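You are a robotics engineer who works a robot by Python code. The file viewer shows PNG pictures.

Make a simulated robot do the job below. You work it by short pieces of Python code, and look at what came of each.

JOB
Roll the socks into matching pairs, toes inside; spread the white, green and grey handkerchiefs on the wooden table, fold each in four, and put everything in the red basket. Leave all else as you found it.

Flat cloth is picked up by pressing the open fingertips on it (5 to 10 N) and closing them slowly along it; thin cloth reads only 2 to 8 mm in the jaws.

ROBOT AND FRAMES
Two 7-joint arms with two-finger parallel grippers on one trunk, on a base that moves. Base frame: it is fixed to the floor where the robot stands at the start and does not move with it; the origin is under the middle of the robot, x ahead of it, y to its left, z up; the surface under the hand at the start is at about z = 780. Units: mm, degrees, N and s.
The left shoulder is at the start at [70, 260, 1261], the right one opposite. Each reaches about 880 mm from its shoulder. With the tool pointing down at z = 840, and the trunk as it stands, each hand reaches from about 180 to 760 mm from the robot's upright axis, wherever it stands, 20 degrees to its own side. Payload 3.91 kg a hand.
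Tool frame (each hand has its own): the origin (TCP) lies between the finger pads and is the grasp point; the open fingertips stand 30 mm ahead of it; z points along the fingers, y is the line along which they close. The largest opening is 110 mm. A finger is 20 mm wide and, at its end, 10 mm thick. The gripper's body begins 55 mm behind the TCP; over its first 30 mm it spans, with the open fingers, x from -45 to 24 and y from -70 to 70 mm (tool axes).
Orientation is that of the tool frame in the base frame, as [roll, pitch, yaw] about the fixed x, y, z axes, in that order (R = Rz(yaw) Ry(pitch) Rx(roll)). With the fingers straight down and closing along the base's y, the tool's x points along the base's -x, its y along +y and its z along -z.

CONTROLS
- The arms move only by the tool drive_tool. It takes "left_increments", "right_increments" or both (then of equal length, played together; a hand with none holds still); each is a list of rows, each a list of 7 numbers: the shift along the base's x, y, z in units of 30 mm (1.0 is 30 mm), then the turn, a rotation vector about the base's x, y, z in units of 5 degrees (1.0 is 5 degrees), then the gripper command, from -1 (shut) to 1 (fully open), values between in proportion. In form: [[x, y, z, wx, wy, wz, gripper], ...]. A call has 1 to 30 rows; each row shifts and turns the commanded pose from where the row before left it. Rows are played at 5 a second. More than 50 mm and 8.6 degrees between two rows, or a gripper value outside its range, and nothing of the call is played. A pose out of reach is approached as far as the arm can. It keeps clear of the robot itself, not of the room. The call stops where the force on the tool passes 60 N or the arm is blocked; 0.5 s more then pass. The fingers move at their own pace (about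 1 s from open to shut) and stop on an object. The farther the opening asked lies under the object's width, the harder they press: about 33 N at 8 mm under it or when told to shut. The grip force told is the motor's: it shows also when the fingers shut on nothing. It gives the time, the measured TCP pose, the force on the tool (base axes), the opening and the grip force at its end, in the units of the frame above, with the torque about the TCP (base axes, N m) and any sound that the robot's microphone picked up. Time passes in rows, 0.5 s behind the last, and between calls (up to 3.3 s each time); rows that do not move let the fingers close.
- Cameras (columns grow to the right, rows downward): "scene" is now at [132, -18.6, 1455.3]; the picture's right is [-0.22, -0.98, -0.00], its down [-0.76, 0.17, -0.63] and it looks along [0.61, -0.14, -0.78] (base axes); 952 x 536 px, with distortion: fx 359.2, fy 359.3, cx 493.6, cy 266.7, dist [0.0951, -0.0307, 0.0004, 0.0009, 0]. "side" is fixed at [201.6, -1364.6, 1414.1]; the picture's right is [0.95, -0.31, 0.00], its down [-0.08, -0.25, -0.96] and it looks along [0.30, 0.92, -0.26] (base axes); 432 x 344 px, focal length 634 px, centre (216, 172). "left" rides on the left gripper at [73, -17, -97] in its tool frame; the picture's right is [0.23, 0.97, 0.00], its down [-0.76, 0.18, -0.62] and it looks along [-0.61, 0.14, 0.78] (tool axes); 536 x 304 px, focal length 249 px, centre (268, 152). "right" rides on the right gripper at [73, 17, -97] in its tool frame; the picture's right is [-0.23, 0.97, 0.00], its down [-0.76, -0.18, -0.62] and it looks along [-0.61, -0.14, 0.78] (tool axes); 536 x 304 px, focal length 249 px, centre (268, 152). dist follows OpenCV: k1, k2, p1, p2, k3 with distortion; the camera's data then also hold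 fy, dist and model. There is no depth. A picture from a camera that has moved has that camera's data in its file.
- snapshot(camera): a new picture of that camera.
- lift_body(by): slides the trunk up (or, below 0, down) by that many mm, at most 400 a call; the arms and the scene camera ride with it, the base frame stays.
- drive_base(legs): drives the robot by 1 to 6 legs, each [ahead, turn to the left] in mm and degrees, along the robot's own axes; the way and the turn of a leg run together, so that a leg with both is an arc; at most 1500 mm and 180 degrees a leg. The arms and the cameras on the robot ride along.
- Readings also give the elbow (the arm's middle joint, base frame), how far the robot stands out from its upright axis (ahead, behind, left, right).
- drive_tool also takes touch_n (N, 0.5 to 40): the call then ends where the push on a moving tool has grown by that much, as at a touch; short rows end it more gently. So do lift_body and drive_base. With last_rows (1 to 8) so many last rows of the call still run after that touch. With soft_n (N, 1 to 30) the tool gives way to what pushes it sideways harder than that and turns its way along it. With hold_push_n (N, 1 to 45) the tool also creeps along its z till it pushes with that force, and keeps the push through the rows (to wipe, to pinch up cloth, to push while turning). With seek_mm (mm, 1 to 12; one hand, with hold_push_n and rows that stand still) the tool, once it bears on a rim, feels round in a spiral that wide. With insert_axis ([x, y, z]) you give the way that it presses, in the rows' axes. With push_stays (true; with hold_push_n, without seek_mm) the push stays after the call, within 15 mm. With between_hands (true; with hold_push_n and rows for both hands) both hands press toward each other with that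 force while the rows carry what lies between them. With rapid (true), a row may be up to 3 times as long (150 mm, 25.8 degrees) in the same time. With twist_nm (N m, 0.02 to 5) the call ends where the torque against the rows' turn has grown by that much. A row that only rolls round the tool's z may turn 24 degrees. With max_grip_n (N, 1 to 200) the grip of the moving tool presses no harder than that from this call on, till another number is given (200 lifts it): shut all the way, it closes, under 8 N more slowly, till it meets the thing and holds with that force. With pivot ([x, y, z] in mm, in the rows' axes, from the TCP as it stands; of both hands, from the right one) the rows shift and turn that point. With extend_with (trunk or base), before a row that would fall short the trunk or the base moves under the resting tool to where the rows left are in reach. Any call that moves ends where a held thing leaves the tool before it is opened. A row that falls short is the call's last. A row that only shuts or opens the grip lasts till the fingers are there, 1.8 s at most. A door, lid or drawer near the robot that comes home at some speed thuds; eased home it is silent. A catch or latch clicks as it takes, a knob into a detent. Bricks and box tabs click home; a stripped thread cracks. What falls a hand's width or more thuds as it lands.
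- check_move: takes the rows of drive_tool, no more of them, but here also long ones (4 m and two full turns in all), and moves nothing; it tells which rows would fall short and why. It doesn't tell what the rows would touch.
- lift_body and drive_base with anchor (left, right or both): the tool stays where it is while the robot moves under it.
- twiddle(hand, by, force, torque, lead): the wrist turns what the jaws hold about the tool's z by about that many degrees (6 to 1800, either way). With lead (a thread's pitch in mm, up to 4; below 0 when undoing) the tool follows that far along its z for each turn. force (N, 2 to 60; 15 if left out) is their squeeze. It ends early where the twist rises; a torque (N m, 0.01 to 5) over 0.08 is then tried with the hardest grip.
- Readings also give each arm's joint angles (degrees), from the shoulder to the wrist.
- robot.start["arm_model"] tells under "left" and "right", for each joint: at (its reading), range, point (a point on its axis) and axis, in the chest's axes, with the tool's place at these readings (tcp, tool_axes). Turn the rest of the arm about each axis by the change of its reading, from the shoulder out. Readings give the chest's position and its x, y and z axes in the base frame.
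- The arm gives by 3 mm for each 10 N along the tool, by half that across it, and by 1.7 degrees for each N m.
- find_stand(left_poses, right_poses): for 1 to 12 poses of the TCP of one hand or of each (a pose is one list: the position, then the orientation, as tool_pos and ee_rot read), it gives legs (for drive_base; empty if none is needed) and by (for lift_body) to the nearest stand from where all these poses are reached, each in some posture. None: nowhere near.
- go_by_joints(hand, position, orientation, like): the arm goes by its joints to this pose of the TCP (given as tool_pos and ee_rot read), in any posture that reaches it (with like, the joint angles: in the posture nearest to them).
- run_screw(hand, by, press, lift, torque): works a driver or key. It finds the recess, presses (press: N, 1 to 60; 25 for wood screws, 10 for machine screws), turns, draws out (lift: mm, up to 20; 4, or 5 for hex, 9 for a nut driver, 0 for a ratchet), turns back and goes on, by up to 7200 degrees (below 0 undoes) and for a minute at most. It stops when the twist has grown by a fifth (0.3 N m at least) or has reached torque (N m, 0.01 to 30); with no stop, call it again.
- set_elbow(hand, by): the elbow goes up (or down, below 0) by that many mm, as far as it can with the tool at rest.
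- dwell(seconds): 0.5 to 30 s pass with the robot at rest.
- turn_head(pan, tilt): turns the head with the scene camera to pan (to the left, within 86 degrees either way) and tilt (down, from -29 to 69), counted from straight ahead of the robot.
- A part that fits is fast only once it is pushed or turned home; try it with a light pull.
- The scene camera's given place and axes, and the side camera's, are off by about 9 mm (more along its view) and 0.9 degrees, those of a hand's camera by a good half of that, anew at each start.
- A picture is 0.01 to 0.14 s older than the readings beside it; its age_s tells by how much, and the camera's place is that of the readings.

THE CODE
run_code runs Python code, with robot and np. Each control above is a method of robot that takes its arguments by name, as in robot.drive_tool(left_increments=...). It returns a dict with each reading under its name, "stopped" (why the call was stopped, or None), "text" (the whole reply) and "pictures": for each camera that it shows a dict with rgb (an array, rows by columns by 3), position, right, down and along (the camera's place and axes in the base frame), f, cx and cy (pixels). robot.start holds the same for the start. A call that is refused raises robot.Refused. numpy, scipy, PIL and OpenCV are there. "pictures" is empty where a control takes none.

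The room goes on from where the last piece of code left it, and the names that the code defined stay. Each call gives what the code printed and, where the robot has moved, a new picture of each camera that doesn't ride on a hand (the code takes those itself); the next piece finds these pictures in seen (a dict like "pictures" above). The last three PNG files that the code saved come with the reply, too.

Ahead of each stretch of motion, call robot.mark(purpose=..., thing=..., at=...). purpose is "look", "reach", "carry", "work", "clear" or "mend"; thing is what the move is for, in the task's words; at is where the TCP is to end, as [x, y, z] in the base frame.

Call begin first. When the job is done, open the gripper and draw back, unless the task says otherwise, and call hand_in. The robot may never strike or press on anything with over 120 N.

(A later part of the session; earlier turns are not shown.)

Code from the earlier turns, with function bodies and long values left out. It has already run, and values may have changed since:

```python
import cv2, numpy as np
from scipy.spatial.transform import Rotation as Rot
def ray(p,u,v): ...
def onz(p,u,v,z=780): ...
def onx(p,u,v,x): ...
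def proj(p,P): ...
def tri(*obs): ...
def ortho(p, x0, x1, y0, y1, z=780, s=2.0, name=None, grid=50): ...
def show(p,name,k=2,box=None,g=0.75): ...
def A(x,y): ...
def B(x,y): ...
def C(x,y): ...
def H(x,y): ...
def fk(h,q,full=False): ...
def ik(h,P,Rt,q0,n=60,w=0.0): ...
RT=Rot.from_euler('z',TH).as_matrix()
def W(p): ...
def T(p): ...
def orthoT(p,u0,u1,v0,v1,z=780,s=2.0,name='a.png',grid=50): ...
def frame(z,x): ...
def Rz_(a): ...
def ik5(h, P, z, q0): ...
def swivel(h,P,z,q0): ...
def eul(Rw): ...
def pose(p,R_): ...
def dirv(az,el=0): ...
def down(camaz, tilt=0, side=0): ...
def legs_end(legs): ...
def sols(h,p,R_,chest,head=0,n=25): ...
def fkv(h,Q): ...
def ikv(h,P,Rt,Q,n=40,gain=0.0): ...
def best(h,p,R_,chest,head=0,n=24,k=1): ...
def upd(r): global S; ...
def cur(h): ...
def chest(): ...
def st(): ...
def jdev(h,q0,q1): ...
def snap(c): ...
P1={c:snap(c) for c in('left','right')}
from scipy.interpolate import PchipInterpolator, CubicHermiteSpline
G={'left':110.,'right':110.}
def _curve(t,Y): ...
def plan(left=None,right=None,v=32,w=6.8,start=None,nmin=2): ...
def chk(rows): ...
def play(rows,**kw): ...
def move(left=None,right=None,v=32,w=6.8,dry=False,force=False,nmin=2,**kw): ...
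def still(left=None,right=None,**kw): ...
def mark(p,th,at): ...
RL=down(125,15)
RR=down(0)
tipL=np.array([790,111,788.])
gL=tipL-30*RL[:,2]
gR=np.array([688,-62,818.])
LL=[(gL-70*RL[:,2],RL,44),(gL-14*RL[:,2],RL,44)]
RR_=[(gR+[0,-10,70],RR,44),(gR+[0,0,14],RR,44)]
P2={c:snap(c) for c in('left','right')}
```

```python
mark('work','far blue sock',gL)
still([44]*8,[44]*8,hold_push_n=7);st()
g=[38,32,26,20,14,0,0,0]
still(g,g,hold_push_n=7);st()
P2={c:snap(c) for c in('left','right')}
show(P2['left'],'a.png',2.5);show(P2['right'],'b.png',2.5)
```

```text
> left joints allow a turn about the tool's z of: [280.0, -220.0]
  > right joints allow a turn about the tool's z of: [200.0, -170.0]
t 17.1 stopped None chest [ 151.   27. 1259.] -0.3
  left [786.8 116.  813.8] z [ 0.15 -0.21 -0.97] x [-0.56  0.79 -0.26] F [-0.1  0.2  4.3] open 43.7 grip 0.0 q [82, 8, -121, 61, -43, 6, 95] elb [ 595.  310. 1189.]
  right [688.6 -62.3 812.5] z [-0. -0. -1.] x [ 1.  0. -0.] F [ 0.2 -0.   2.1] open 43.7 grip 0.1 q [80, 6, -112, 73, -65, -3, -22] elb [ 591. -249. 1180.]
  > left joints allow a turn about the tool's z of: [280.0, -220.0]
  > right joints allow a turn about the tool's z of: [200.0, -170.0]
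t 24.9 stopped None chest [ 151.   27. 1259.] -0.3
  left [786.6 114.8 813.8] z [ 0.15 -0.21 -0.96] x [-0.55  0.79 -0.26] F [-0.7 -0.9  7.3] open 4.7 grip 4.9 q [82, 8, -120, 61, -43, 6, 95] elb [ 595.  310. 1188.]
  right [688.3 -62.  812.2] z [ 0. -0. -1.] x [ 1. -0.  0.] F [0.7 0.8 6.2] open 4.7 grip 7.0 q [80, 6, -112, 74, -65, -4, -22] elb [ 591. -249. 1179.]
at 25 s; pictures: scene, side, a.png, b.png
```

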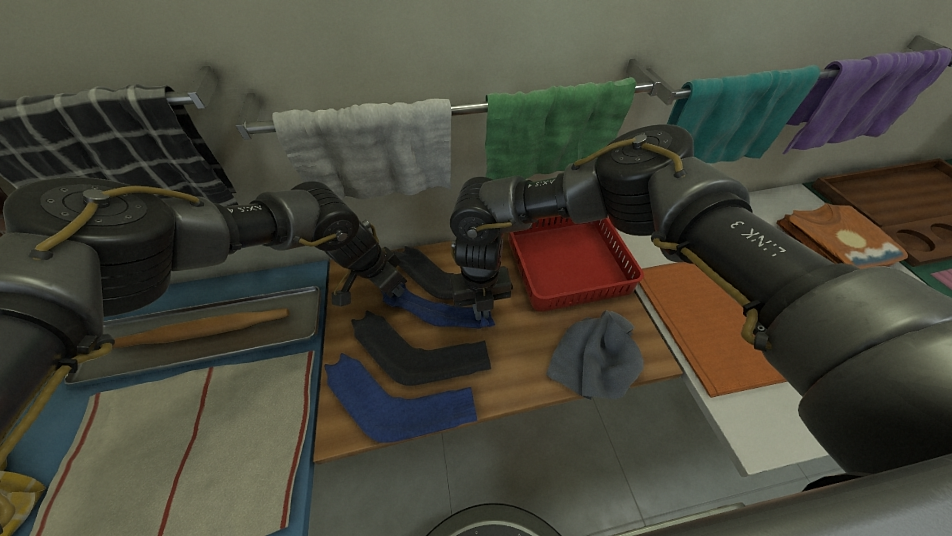

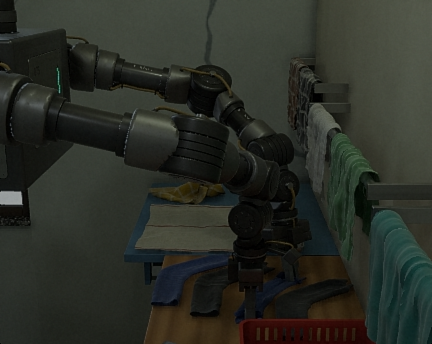

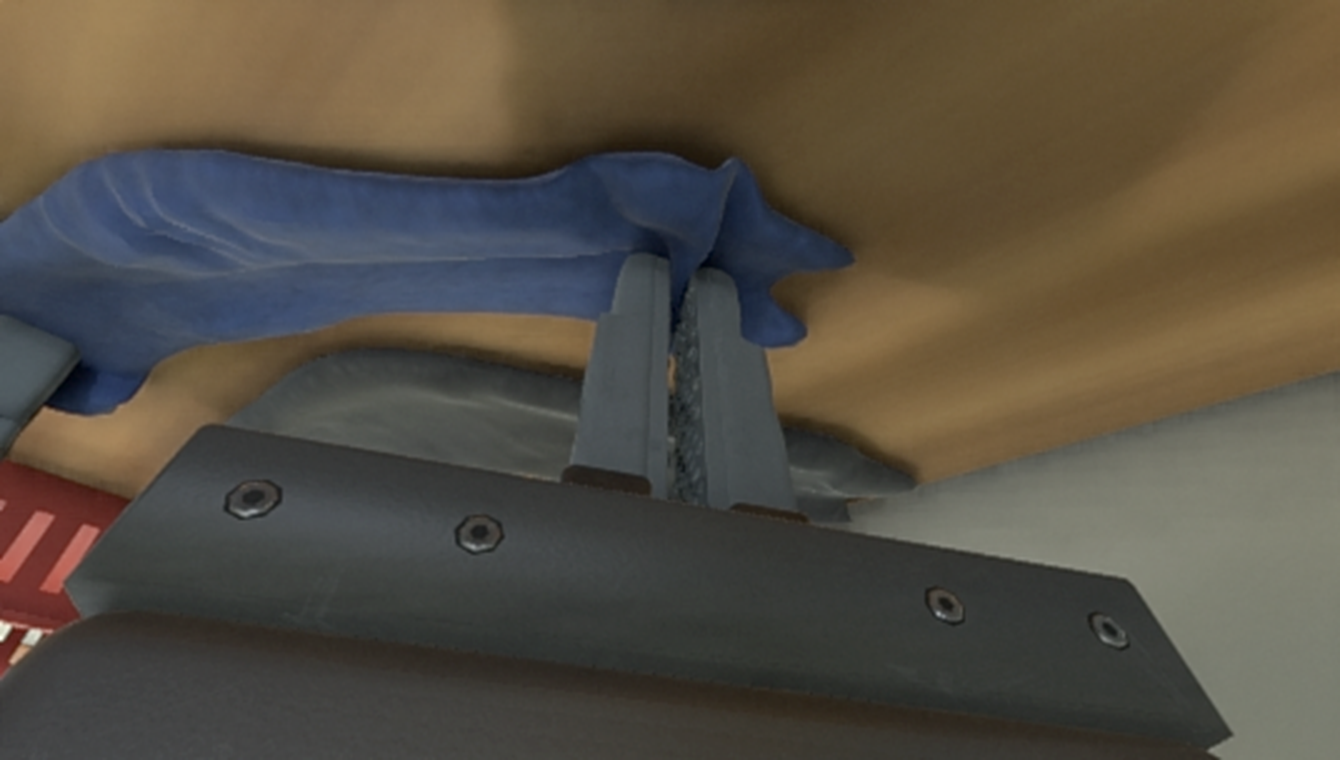

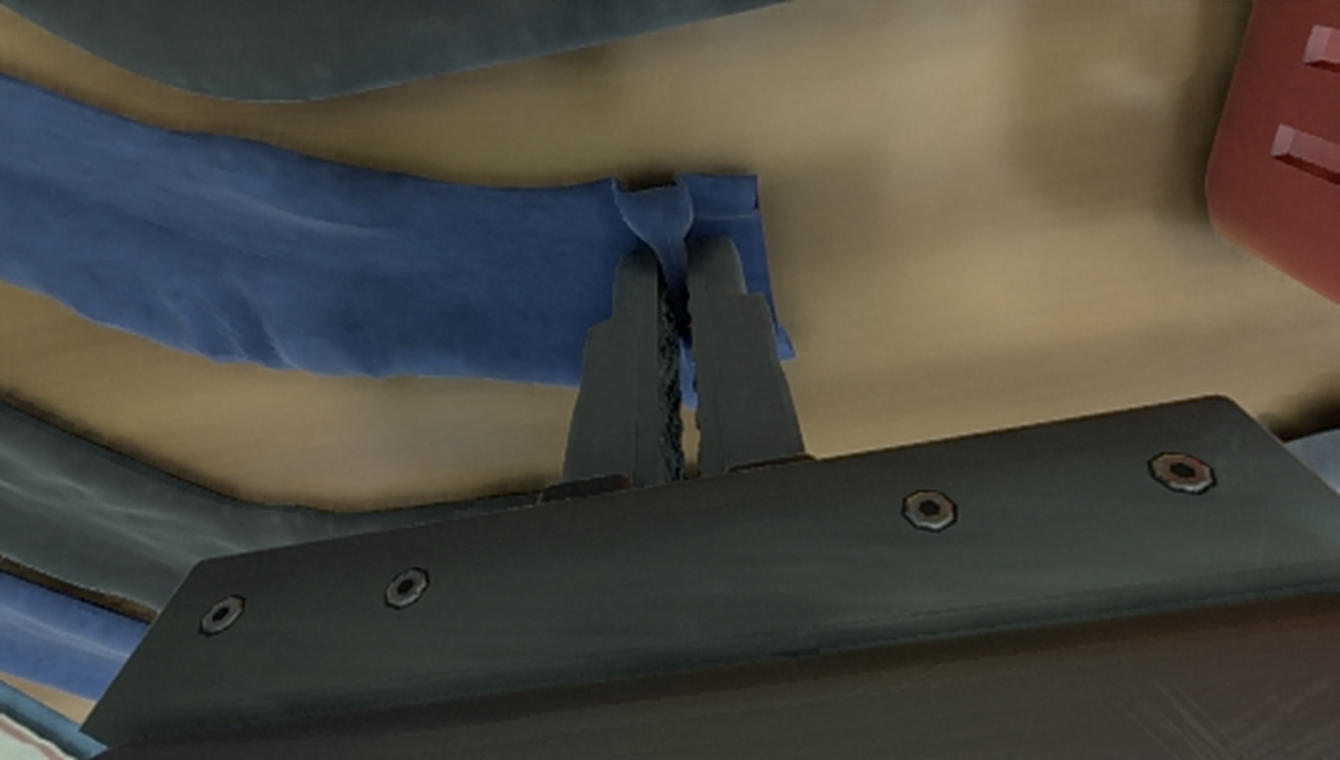

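```python
pL,_=cur('left');pR,_=cur('right');fd=dirv(35);off=np.array([-174,92,0.])
tL=np.array([617,202,784.])+[0,0,30];RL1=down(125,0)
mark('carry','far blue sock',tL)
LL=[(pL+[-10,5,55],None,0),(tL+fd*16+[0,0,62],RL1,0),(tL+fd*14+[0,0,32],RL1,0)]
tR=pR+off+[0,32,0]
RR_=[(pR+[-8,10,55],None,0),(tR+[8,-14,62],None,0),(tR+[6,-12,32],None,0)]
move(LL,RR_,v=26);st()
P2={c:snap(c) for c in('left','right')}
show(P2['left'],'a.png',2.5);show(P2['right'],'b.png',2.5)
```

```text
> left joints allow a turn about the tool's z of: [290.0, -60.0]
  > right joints allow a turn about the tool's z of: [160.0, -200.0]
t 27.6 stopped None chest [ 153.   27. 1260.] -0.3
  left [629.  211.7 840.9] z [-0.01  0.   -1.  ] x [-0.57  0.82  0.01] F [-0.1 -0.8 -0.2] open 4.0 grip 3.1 q [88, 22, -121, 101, -59, -7, 113] elb [ 583.  403. 1232.]
  right [520.8  50.3 840.2] z [-0. -0. -1.] x [ 1. -0. -0.] F [0.5 0.6 0. ] open 4.7 grip 7.5 q [82, -8, -114, 100, -69, -12, 17] elb [ 586. -156. 1195.]
at 28 s; pictures: scene, side, a.png, b.png
```

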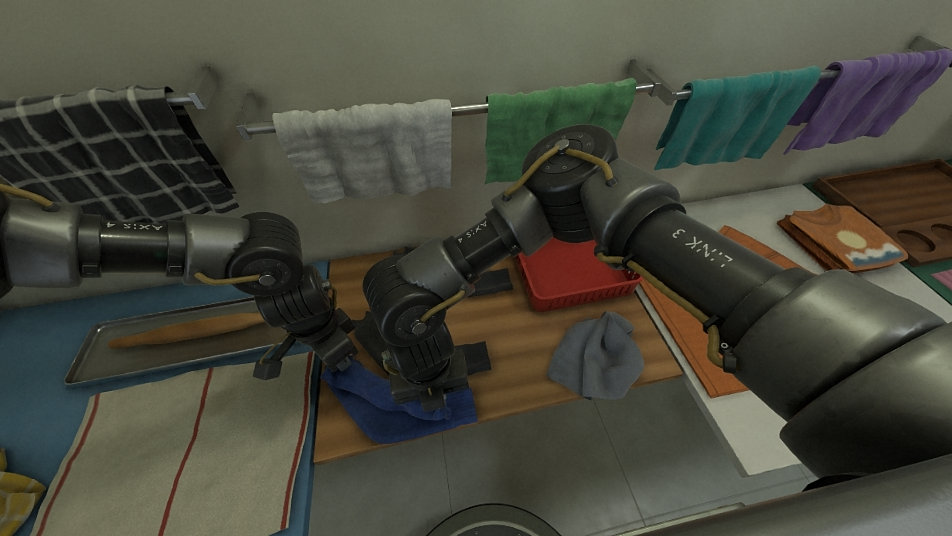

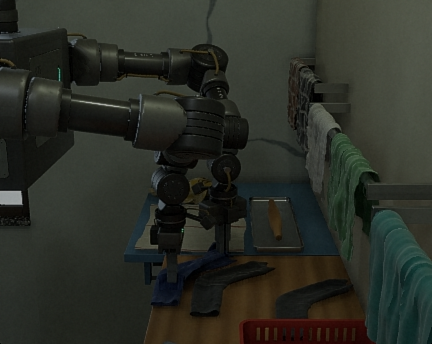

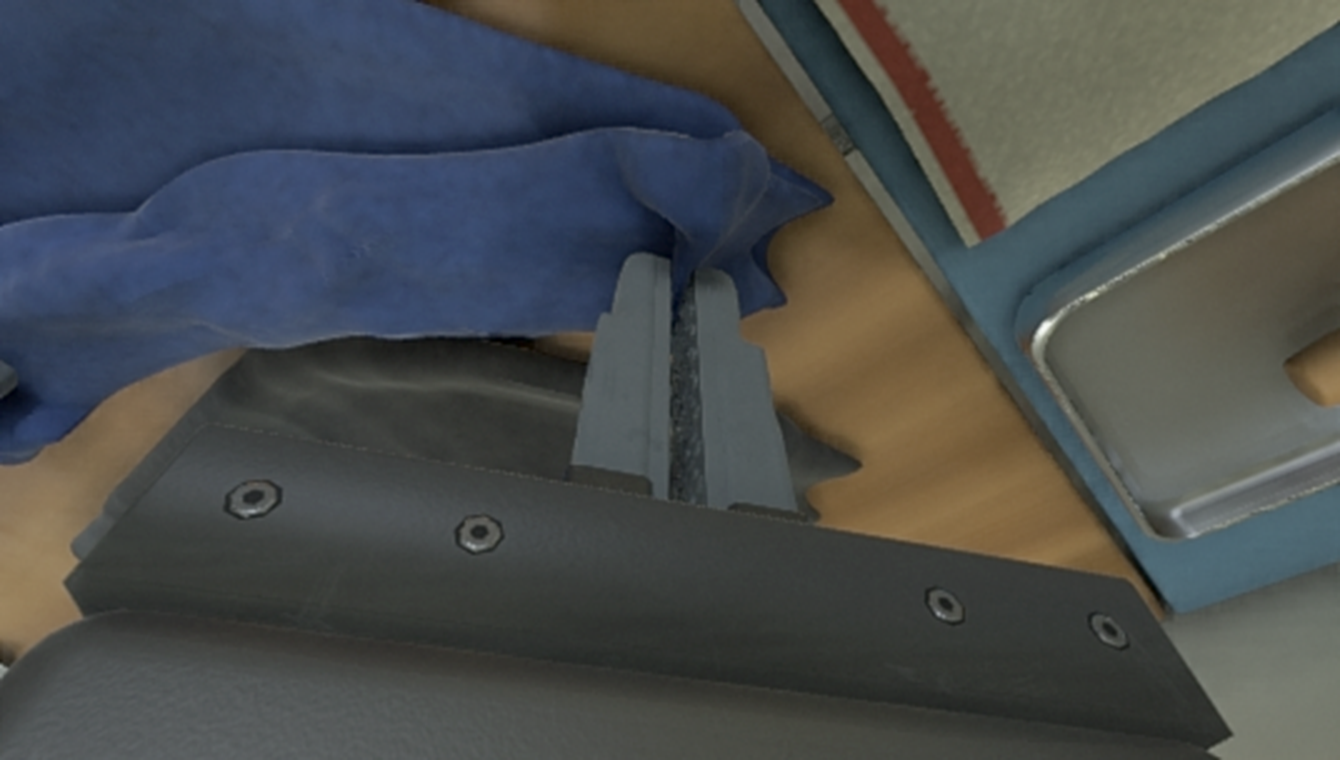

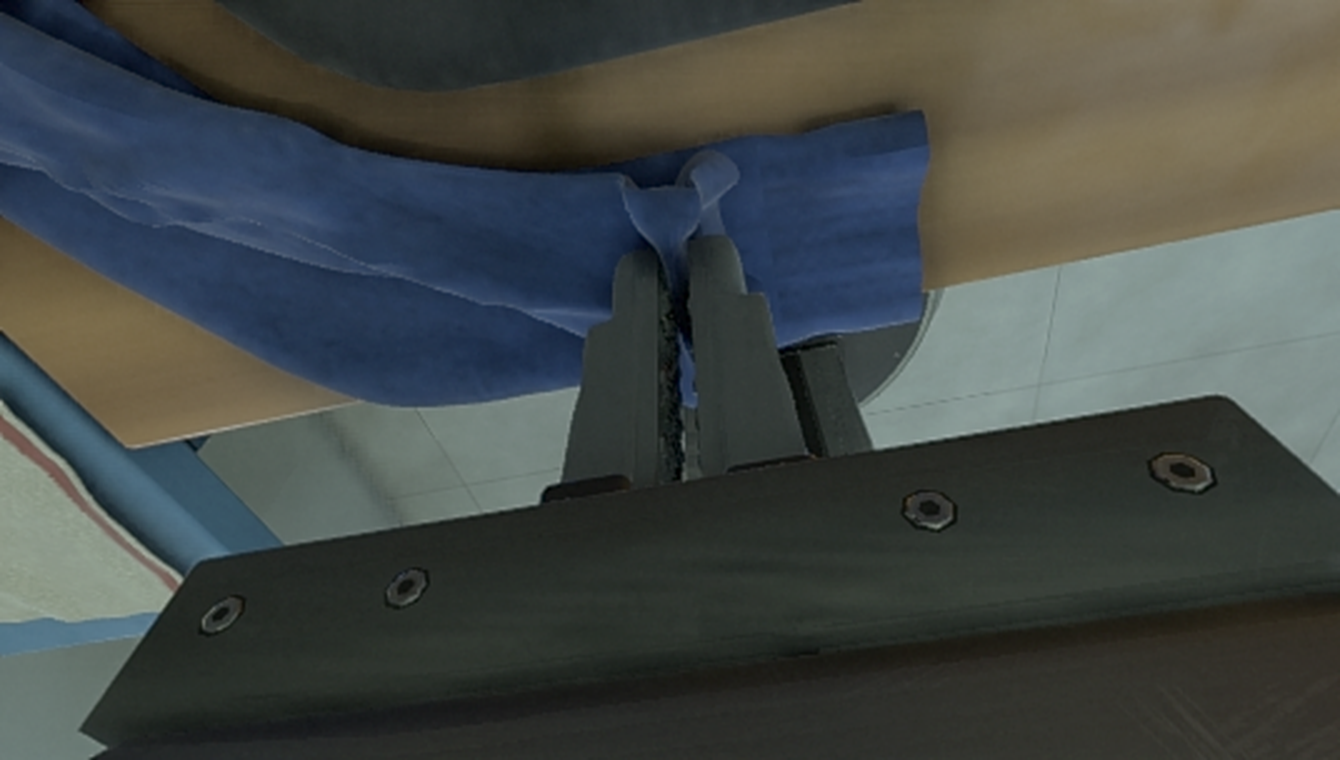

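```python
mark('carry','far blue sock',(612,198,816))
move([((612,198,816),RL1,0)],[((508,70,817),RR,0)],v=10);st()
mark('clear','far blue sock',(508,70,880))
still([20,34,48],[20,34,48]);st()
P2={c:snap(c) for c in('left','right')}
show(P2['left'],'a.png',2.5);show(P2['right'],'b.png',2.5)
```

```text
> left joints allow a turn about the tool's z of: [290.0, -60.0]
  > right joints allow a turn about the tool's z of: [160.0, -200.0]
t 28.9 stopped None chest [ 152.   27. 1260.] -0.3
  left [612.5 197.3 816.9] z [ 0. -0. -1.] x [-0.57  0.82 -0.  ] F [0.5 0.5 1.5] open 3.1 grip 33.2 q [85, 20, -123, 102, -57, -11, 115] elb [ 585.  390. 1214.]
  right [508.   69.1 817.5] z [-0. -0. -1.] x [ 1. -0.  0.] F [ 0.3 -0.1  0.3] open 4.7 grip 6.9 q [79, -11, -116, 96, -68, -13, 17] elb [ 577. -135. 1175.]
  > left joints allow a turn about the tool's z of: [290.0, -60.0]
  > right joints allow a turn about the tool's z of: [160.0, -200.0]
t 29.8 stopped None chest [ 152.   27. 1260.] -0.3
  left [611.8 197.7 816.7] z [ 0. -0. -1.] x [-0.57  0.82 -0.  ] F [0.1 0.1 0.3] open 47.4 grip 0.1 q [85, 20, -123, 102, -57, -11, 115] elb [ 585.  390. 1214.]
  right [507.3  69.6 817.3] z [-0. -0. -1.] x [ 1. -0.  0.] F [ 0.1 -0.3  0.1] open 48.0 grip 0.0 q [79, -11, -116, 96, -68, -13, 17] elb [ 576. -134. 1175.]
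at 30 s; pictures: scene, side, a.png, b.png
```

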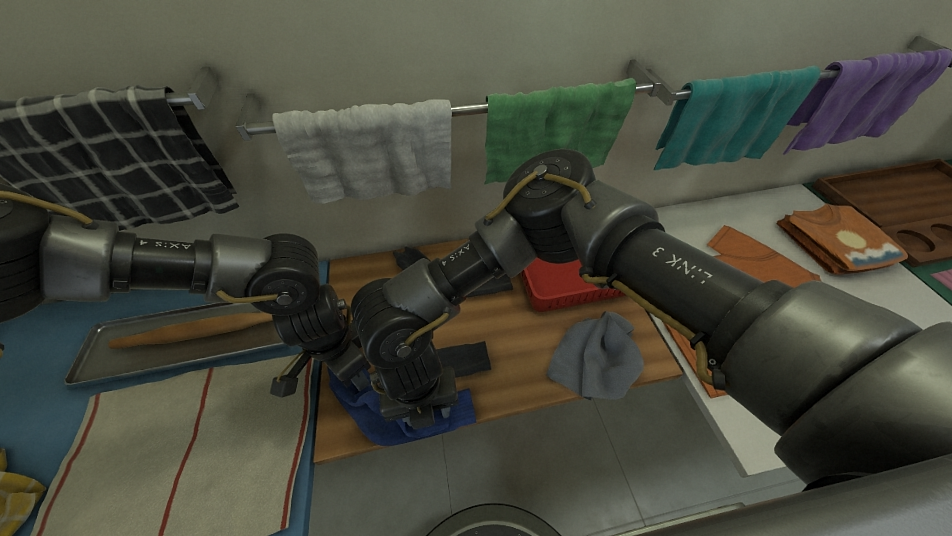

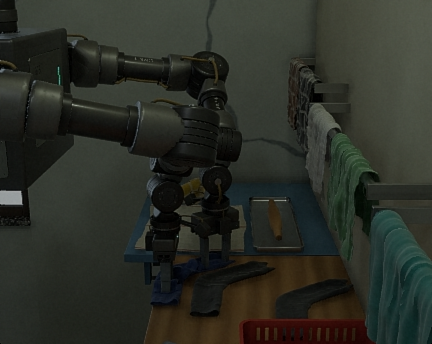

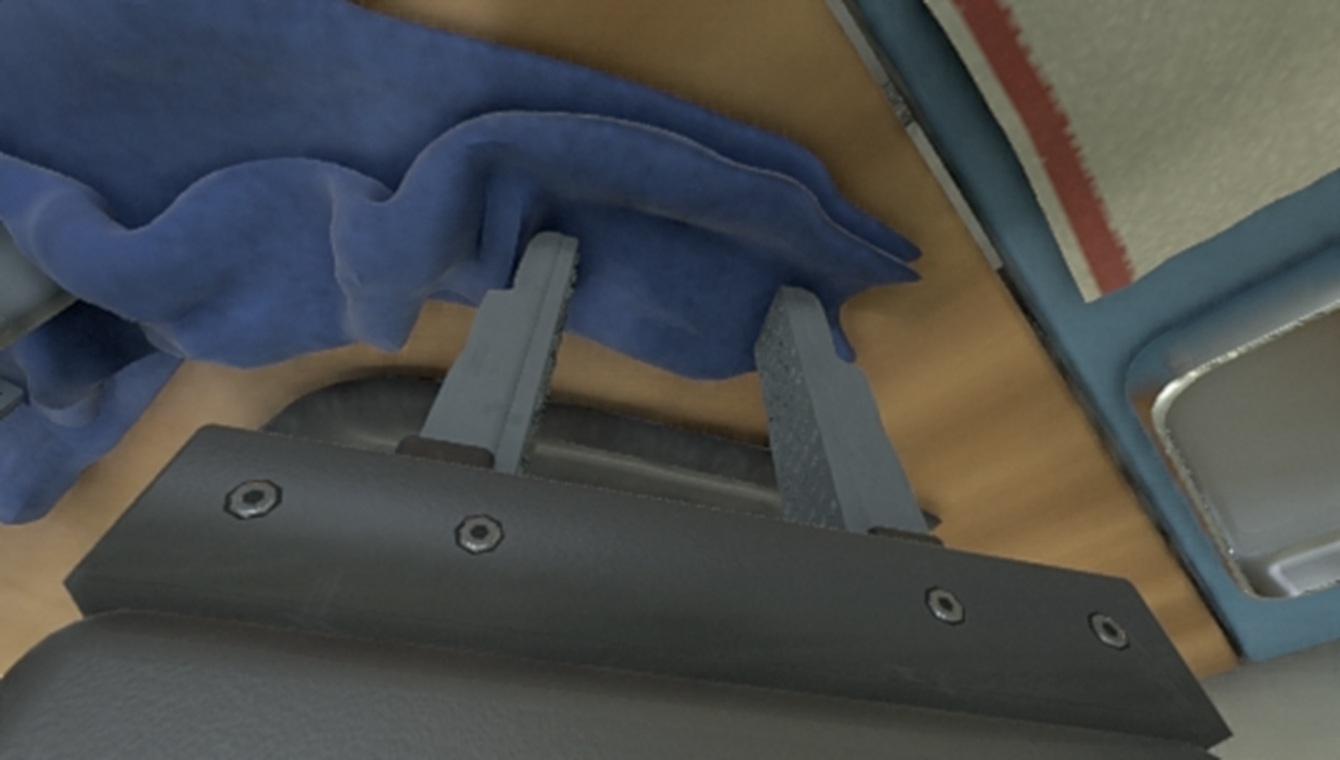

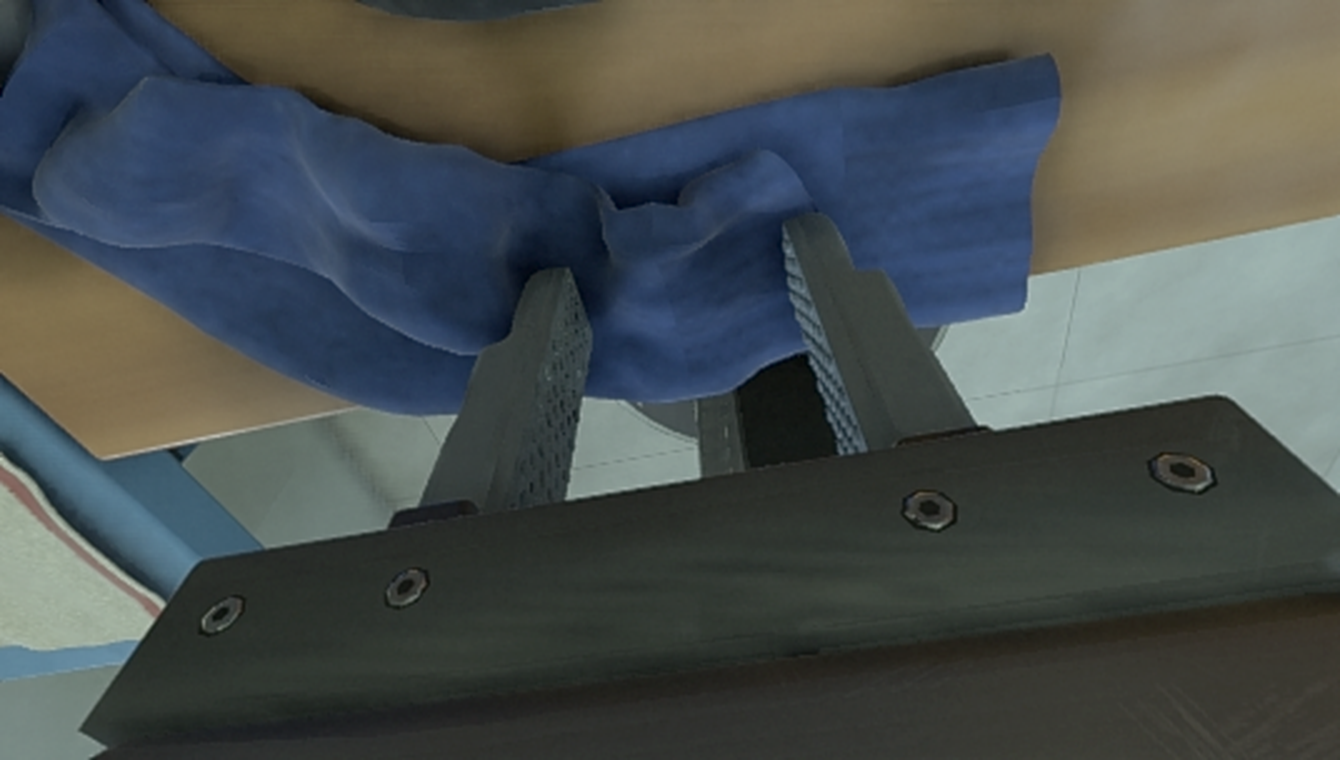

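```python
chs,hd=chest()
def rollrange(h,p,z,q0):
    Rc=Rz_(hd);r=swivel(h,Rc.T@(np.array(p,float)-chs),Rc.T@z,q0)
    if r is None:return None
    Q,ro,okk=r;i=np.where(okk)[0];segs=[s for s in np.split(i,np.where(np.diff(i)>1)[0]+1) if len(s)]
    if not segs:return None
    s_=max(segs,key=len);a,b=s_[np.argmin(ro[s_])],s_[np.argmax(ro[s_])]
    return round(ro[b]-ro[a]),round(ro[a]),round(ro[b]),Q[a].round().astype(int).tolist()[:6],Q[b].round().astype(int).tolist()[:6]
for p in[(620,100,1050),(680,100,1050),(700,60,950),(680,140,930),(640,180,930)]:
    for az,el in[(80,0),(60,0),(45,0),(30,0),(45,-12)]:
        print(p,az,el,rollrange('right',p,dirv(az,el),[50,10,-70,90,0,0,0]))
```

```text
(620, 100, 1050) 80 0 (40, 106, 145, [89, 15, -141, 108, 52, -6], [21, -7, -6, 106, -78, -14])
(620, 100, 1050) 60 0 (35, 122, 157, [84, 10, -143, 117, 68, -32], [7, -19, -2, 117, -68, -33])
(620, 100, 1050) 45 0 (29, 148, 177, [71, 9, -131, 120, 80, -45], [-3, -20, -15, 121, -37, -38])
(620, 100, 1050) 30 0 (18, -176, -158, [41, 6, -99, 119, 78, -42], [-8, -19, -34, 121, 4, -34])
(620, 100, 1050) 45 -12 (39, 129, 168, [88, 2, -143, 124, 77, -61], [3, -17, -19, 125, -38, -57])
(680, 100, 1050) 80 0 (58, 95, 153, [89, 13, -141, 96, 51, 0], [28, -10, -1, 91, -81, -14])
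(680, 100, 1050) 60 0 (54, 107, 161, [88, 11, -142, 106, 59, -28], [16, -20, 2, 105, -68, -31])
(680, 100, 1050) 45 0 (55, 121, 176, [85, 4, -144, 109, 76, -48], [6, -20, -11, 112, -38, -36])
(680, 100, 1050) 30 0 (37, 158, 195, [61, 7, -114, 109, 78, -51], [2, -18, -30, 113, 1, -34])
(680, 100, 1050) 45 -12 (72, 96, 168, [96, 4, -143, 114, 50, -56], [11, -19, -12, 115, -42, -54])
(700, 60, 950) 80 0 (79, 94, 173, [76, 14, -142, 78, 56, 12], [27, -5, 2, 71, -81, -7])
(700, 60, 950) 60 0 (72, -254, -181, [74, 15, -141, 91, 59, -14], [14, -18, 15, 88, -73, -23])
(700, 60, 950) 45 0 (67, -243, -176, [71, 11, -141, 95, 69, -33], [4, -18, 2, 98, -47, -21])
(700, 60, 950) 30 0 (58, 135, 193, [63, 8, -133, 95, 80, -45], [-2, -18, -12, 102, -18, -19])
(700, 60, 950) 45 -12 (73, -254, -181, [80, 11, -142, 102, 54, -42], [6, -19, 0, 103, -47, -39])
(680, 140, 930) 80 0 (92, 94, 186, [72, 5, -141, 73, 54, 5], [25, -17, 9, 64, -80, -19])
(680, 140, 930) 60 0 (81, 105, 186, [71, 3, -142, 83, 60, -22], [10, -19, -2, 85, -55, -18])
(680, 140, 930) 45 0 (75, 115, 190, [68, -1, -142, 86, 70, -40], [2, -18, -16, 92, -28, -16])
(680, 140, 930) 30 0 (65, 133, 197, [59, -4, -134, 83, 80, -50], [-2, -19, -27, 92, -2, -11])
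(680, 140, 930) 45 -12 (90, 100, 190, [78, -2, -144, 94, 53, -50], [3, -20, -16, 97, -26, -34])
(640, 180, 930) 80 0 (86, 98, 184, [72, 0, -142, 78, 54, -2], [18, -20, 1, 72, -75, -19])
(640, 180, 930) 60 0 (76, 110, 186, [69, -2, -142, 86, 62, -28], [5, -18, -14, 89, -45, -17])
(640, 180, 930) 45 0 (72, 122, 193, [65, -7, -142, 86, 73, -44], [-2, -18, -25, 93, -20, -15])
(640, 180, 930) 30 0 (55, 144, 199, [51, -8, -127, 82, 81, -47], [-4, -20, -37, 92, 7, -8])
(640, 180, 930) 45 -12 (87, 106, 193, [75, -7, -143, 95, 57, -56], [-1, -19, -28, 99, -13, -33])
at 30 s; pictures: none, as the robot has not moved
```

```python
AZ=85;zA=dirv(AZ);RA=frame(zA,[0,0,1]);M=np.array([630,50,1050.])
pL,_=cur('left');pR,_=cur('right')
c=pL-fd*7
LL=[(pL+[0,0,9],RL1,48),(c+[0,0,9],RL1,44),(c+[0,0,3],RL1,44)]
Rmid=Rot.from_rotvec(.5*Rot.from_matrix(RA@RR.T).as_rotvec()).as_matrix()@RR
RR_=[(pR+[5,-8,55],RR,48),((580,-30,980),Rmid,48),(M-zA*105,RA,48)]
mark('reach','blue socks',M-zA*105)
move(LL,RR_);st()
mark('work','blue socks',c)
still([44]*5+[38,32,26,20,14,0,0],None,hold_push_n=8);st()
P2={c:snap(c) for c in('left','right')}
show(P2['left'],'a.png',2.5);show(P2['right'],'b.png',2.5)
```

```text
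> left joints allow a turn about the tool's z of: [290.0, -60.0]
  > right joints allow a turn about the tool's z of: [300.0, -50.0]
t 34.2 stopped None chest [ 152.   26. 1260.] -0.3
  left [606.3 193.3 819.6] z [ 0. -0. -1.] x [-0.57  0.82 -0.  ] F [-0.2  0.   0.3] open 44.6 grip 0.0 q [85, 20, -122, 103, -58, -12, 116] elb [ 586.  388. 1214.]
  right [ 621.7  -55.3 1049.9] z [0.08 1.   0.  ] x [-0. -0.  1.] F [-0.4 -1.8 -0.5] open 48.0 grip 0.0 q [59, 50, -87, 112, 0, 24, -119] elb [ 450. -503. 1124.]
  > left joints allow a turn about the tool's z of: [290.0, -60.0]
t 42.6 stopped None chest [ 151.   26. 1260.] -0.3
  left [606.2 192.6 814.1] z [ 0.  0. -1.] x [-0.58  0.82 -0.  ] F [-0.5 -0.2  8. ] open 6.2 grip 12.9 q [84, 20, -122, 102, -57, -12, 116] elb [ 585.  387. 1209.]
  right [ 620.7  -55.6 1050.2] z [0.08 1.   0.  ] x [-0. -0.  1.] F [-0.6 -1.1 -0.9] open 48.0 grip 0.1 q [59, 50, -87, 112, 0, 24, -119] elb [ 450. -503. 1124.]
at 43 s; pictures: scene, side, a.png, b.png
```

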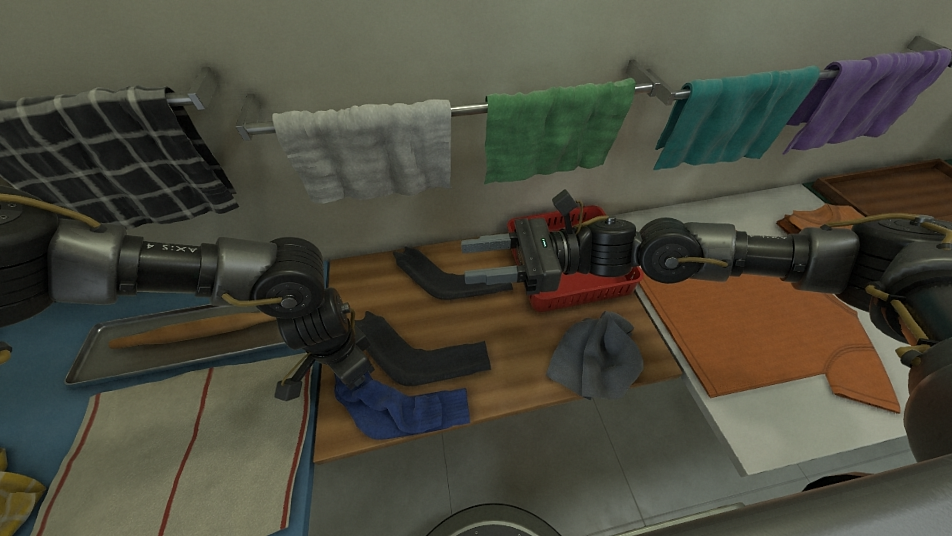

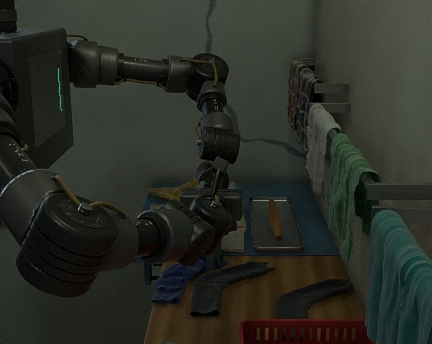

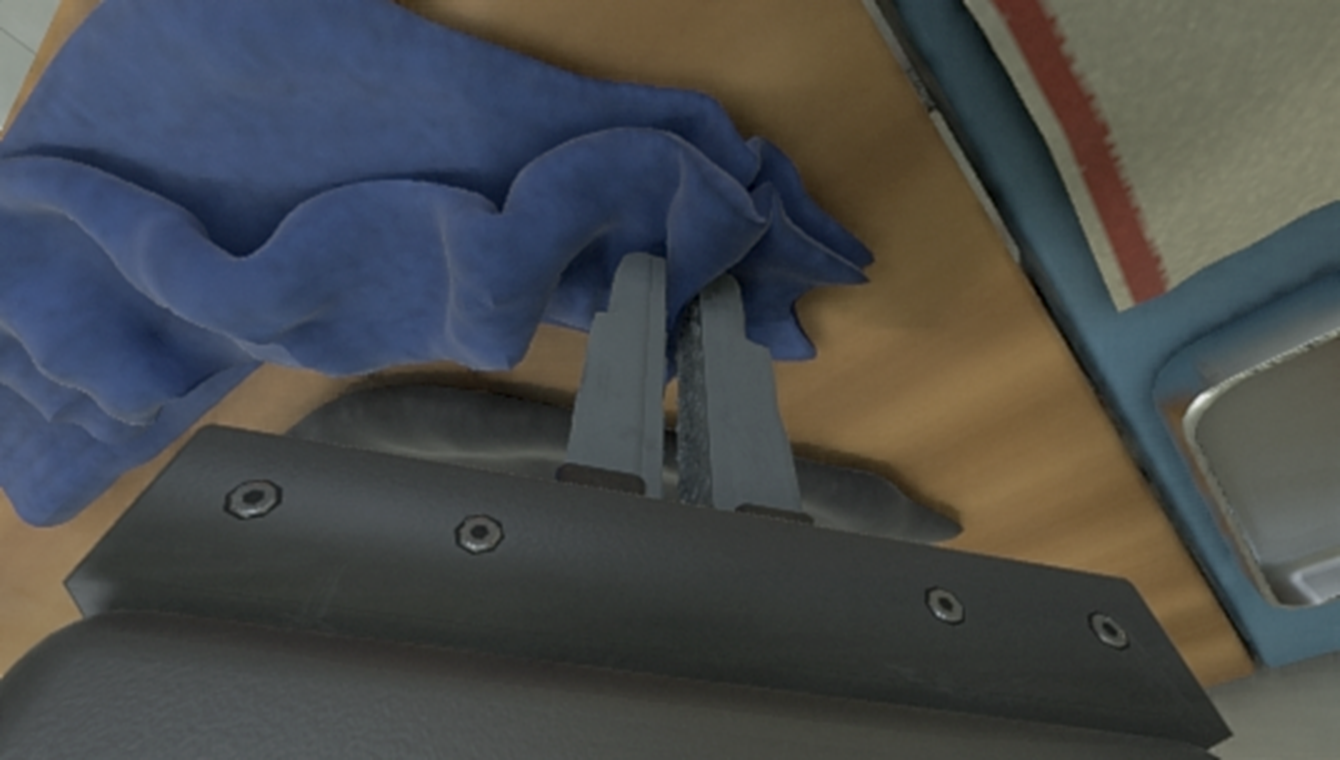

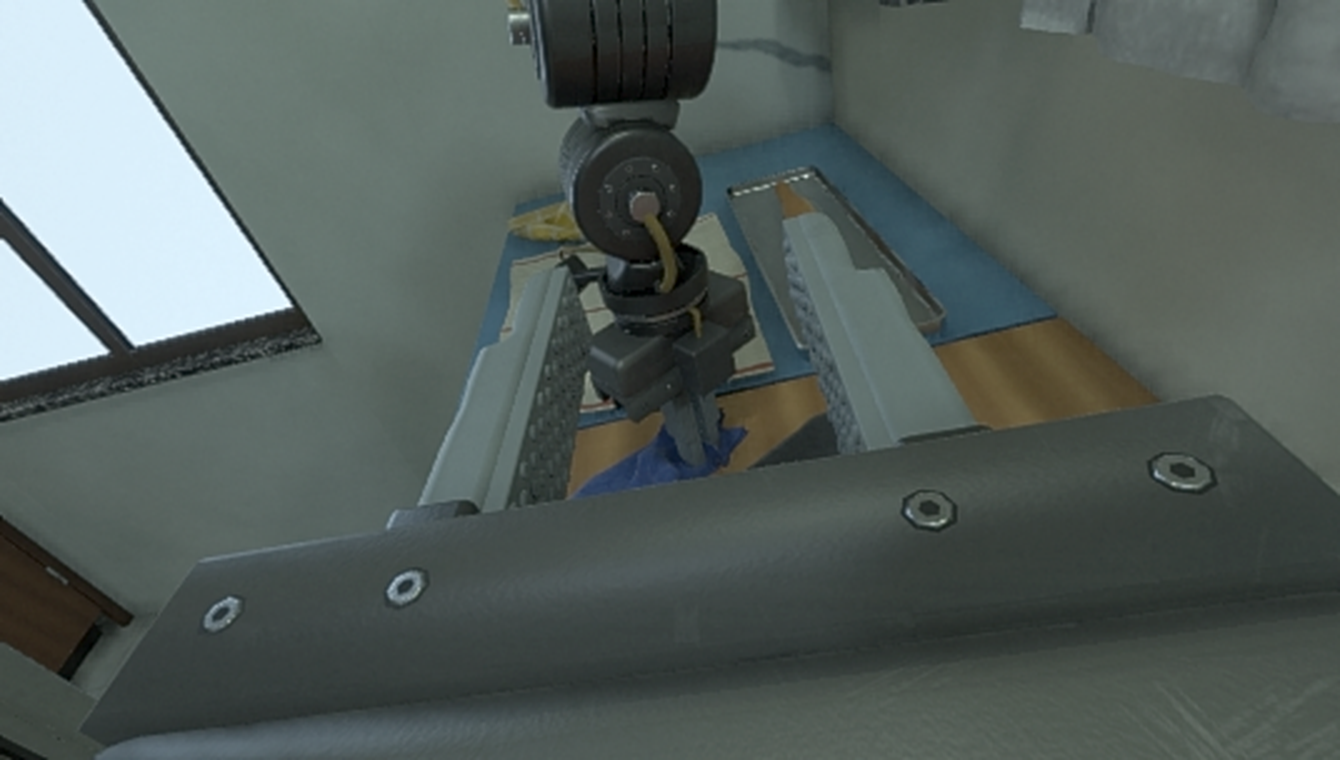

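```python
RB=down(AZ)
mark('carry','blue socks',M+[0,0,47])
move([((585,180,900),None,0),((560,140,1040),down(105),0),(M+[0,0,47],RB,0)],None,v=26);st()
P2={c:snap(c) for c in('left','right','scene','side')}
show(P2['left'],'a.png',2.5);show(P2['right'],'b.png',2.5);show(P2['scene'],'c.png',4,(280,130,600,400))
```

```text
> left joints allow a turn about the tool's z of: [280.0, -80.0]
t 46.1 stopped None chest [ 152.   26. 1261.] -0.3
  left [ 630.3   50.2 1094.8] z [-0.  0. -1.] x [0.09 1.   0.  ] F [-0.1 -0.1  0.1] open 5.0 grip 32.8 q [116, 4, -107, 100, -70, 23, 92] elb [ 569.  278. 1417.]
  right [ 621.3  -55.7 1049.9] z [0.08 1.   0.  ] x [-0. -0.  1.] F [-0.8 -1.3 -1.1] open 48.0 grip 0.1 q [59, 50, -87, 112, 0, 24, -119] elb [ 450. -503. 1124.]
at 46 s; pictures: scene, side, a.png, b.png, c.png
```

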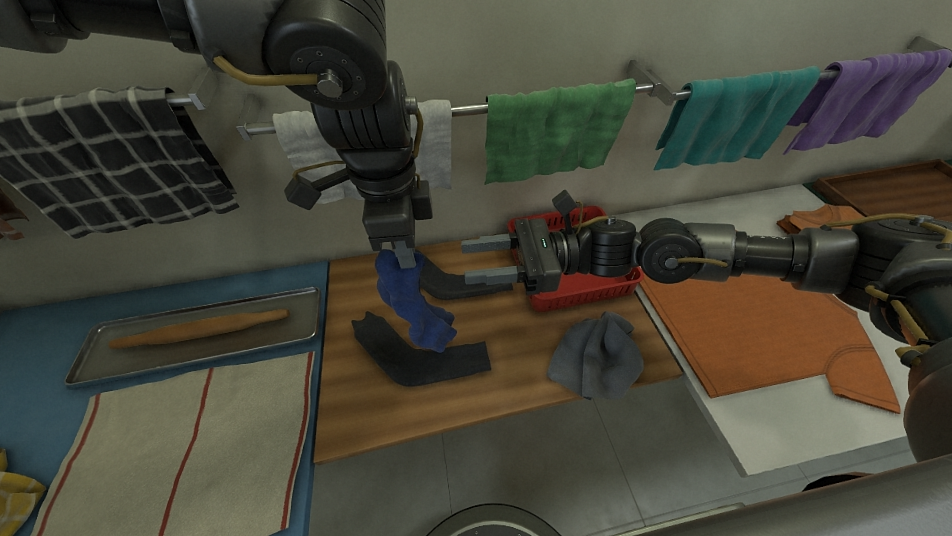

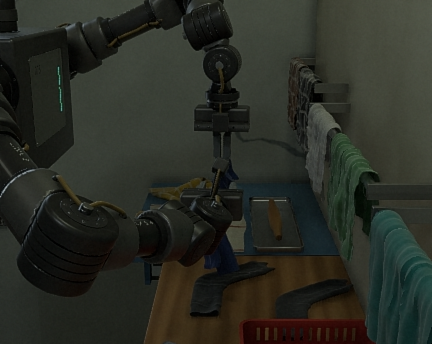

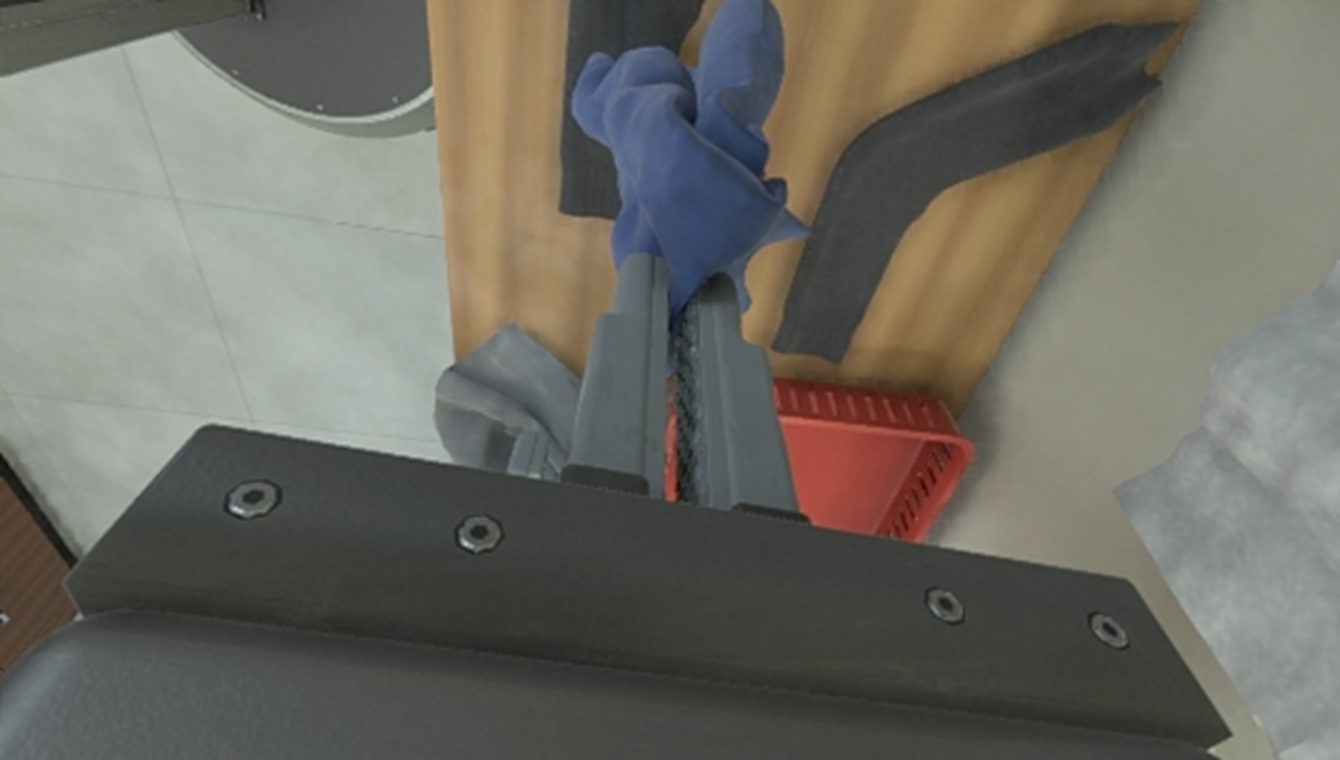

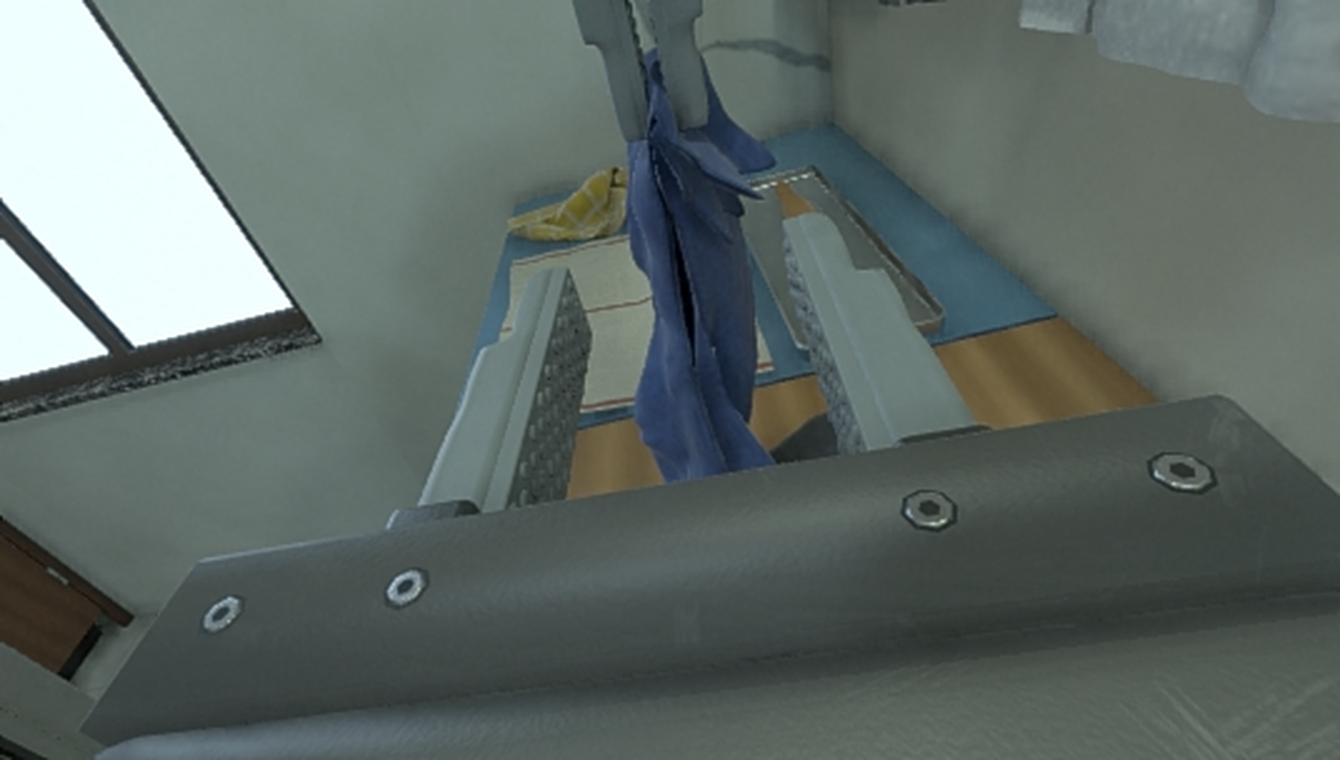

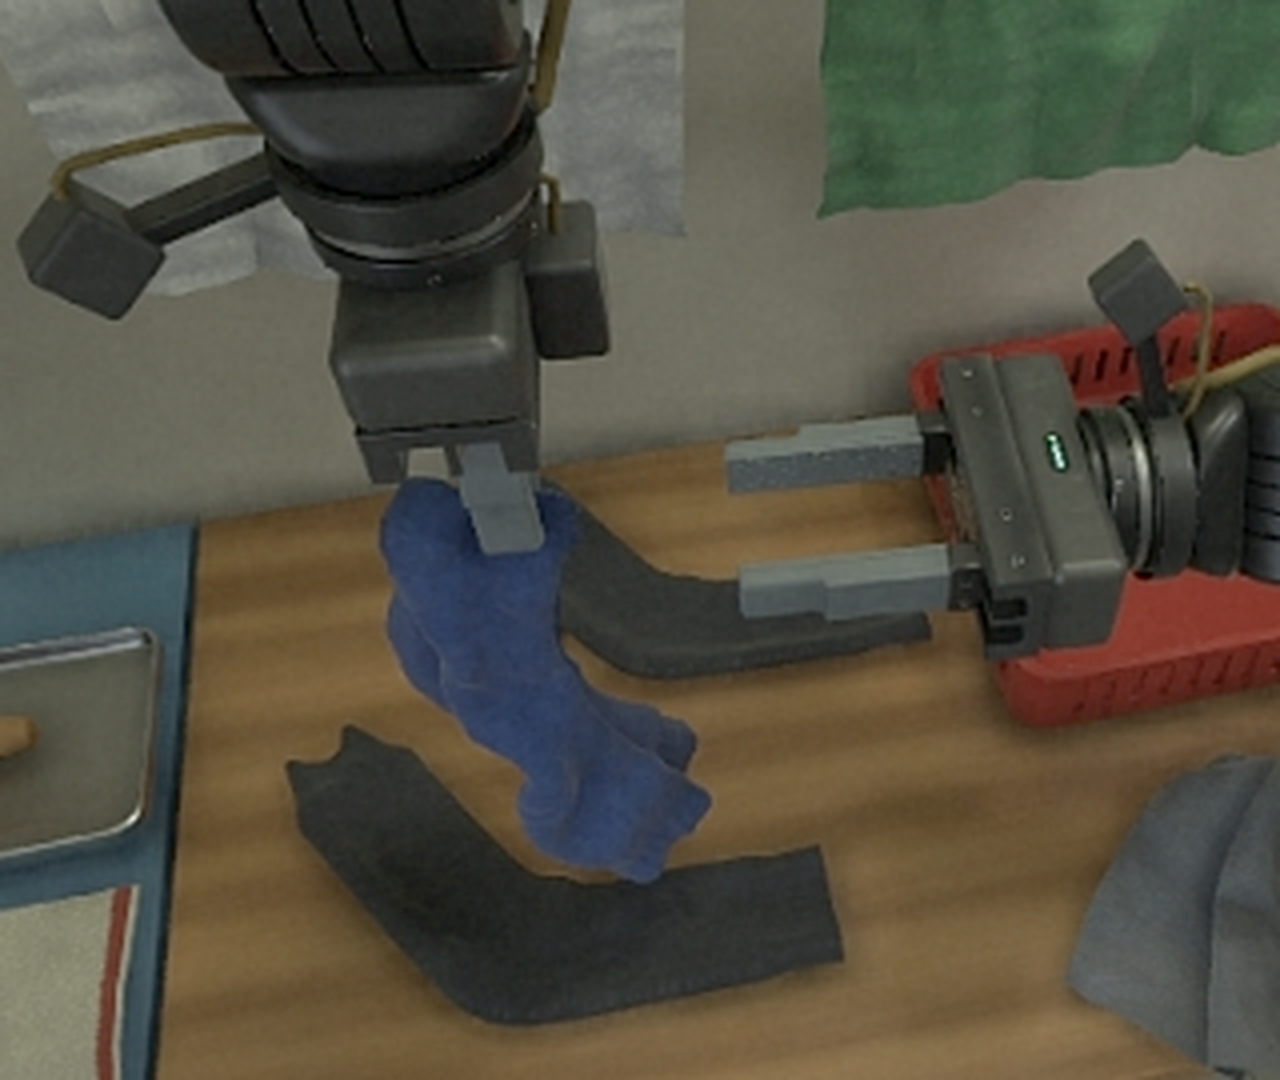

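```python
tA=M-zA*11+[3,0,1.5]
mark('reach','blue socks',tA)
move(None,[(M-zA*75+[5,0,0],RA,64),(tA,RA,64)],v=20)
still(None,[40,20,0,0]);st()
P2={c:snap(c) for c in('left','right','scene','side')}
show(P2['left'],'a.png',2.5);show(P2['right'],'b.png',2.5);show(P2['scene'],'c.png',4,(280,130,600,400))
```

```text
> right joints allow a turn about the tool's z of: [300.0, -60.0]
  > right joints allow a turn about the tool's z of: [300.0, -60.0]
t 59.0 stopped None chest [ 152.   26. 1261.] -0.3
  left [ 631.1   50.5 1094.9] z [-0. -0. -1.] x [ 0.09  1.   -0.  ] F [3.3 0.1 0.8] open 5.3 grip 32.9 q [116, 4, -107, 100, -70, 23, 92] elb [ 569.  278. 1417.]
  right [ 630.1   39.3 1051.4] z [0.09 1.   0.  ] x [ 0. -0.  1.] F [-4.  -1.4 -0.8] open 6.8 grip 29.0 q [59, 36, -86, 109, -1, 14, -119] elb [ 498. -435. 1097.]
at 59 s; pictures: scene, side, a.png, b.png, c.png
```

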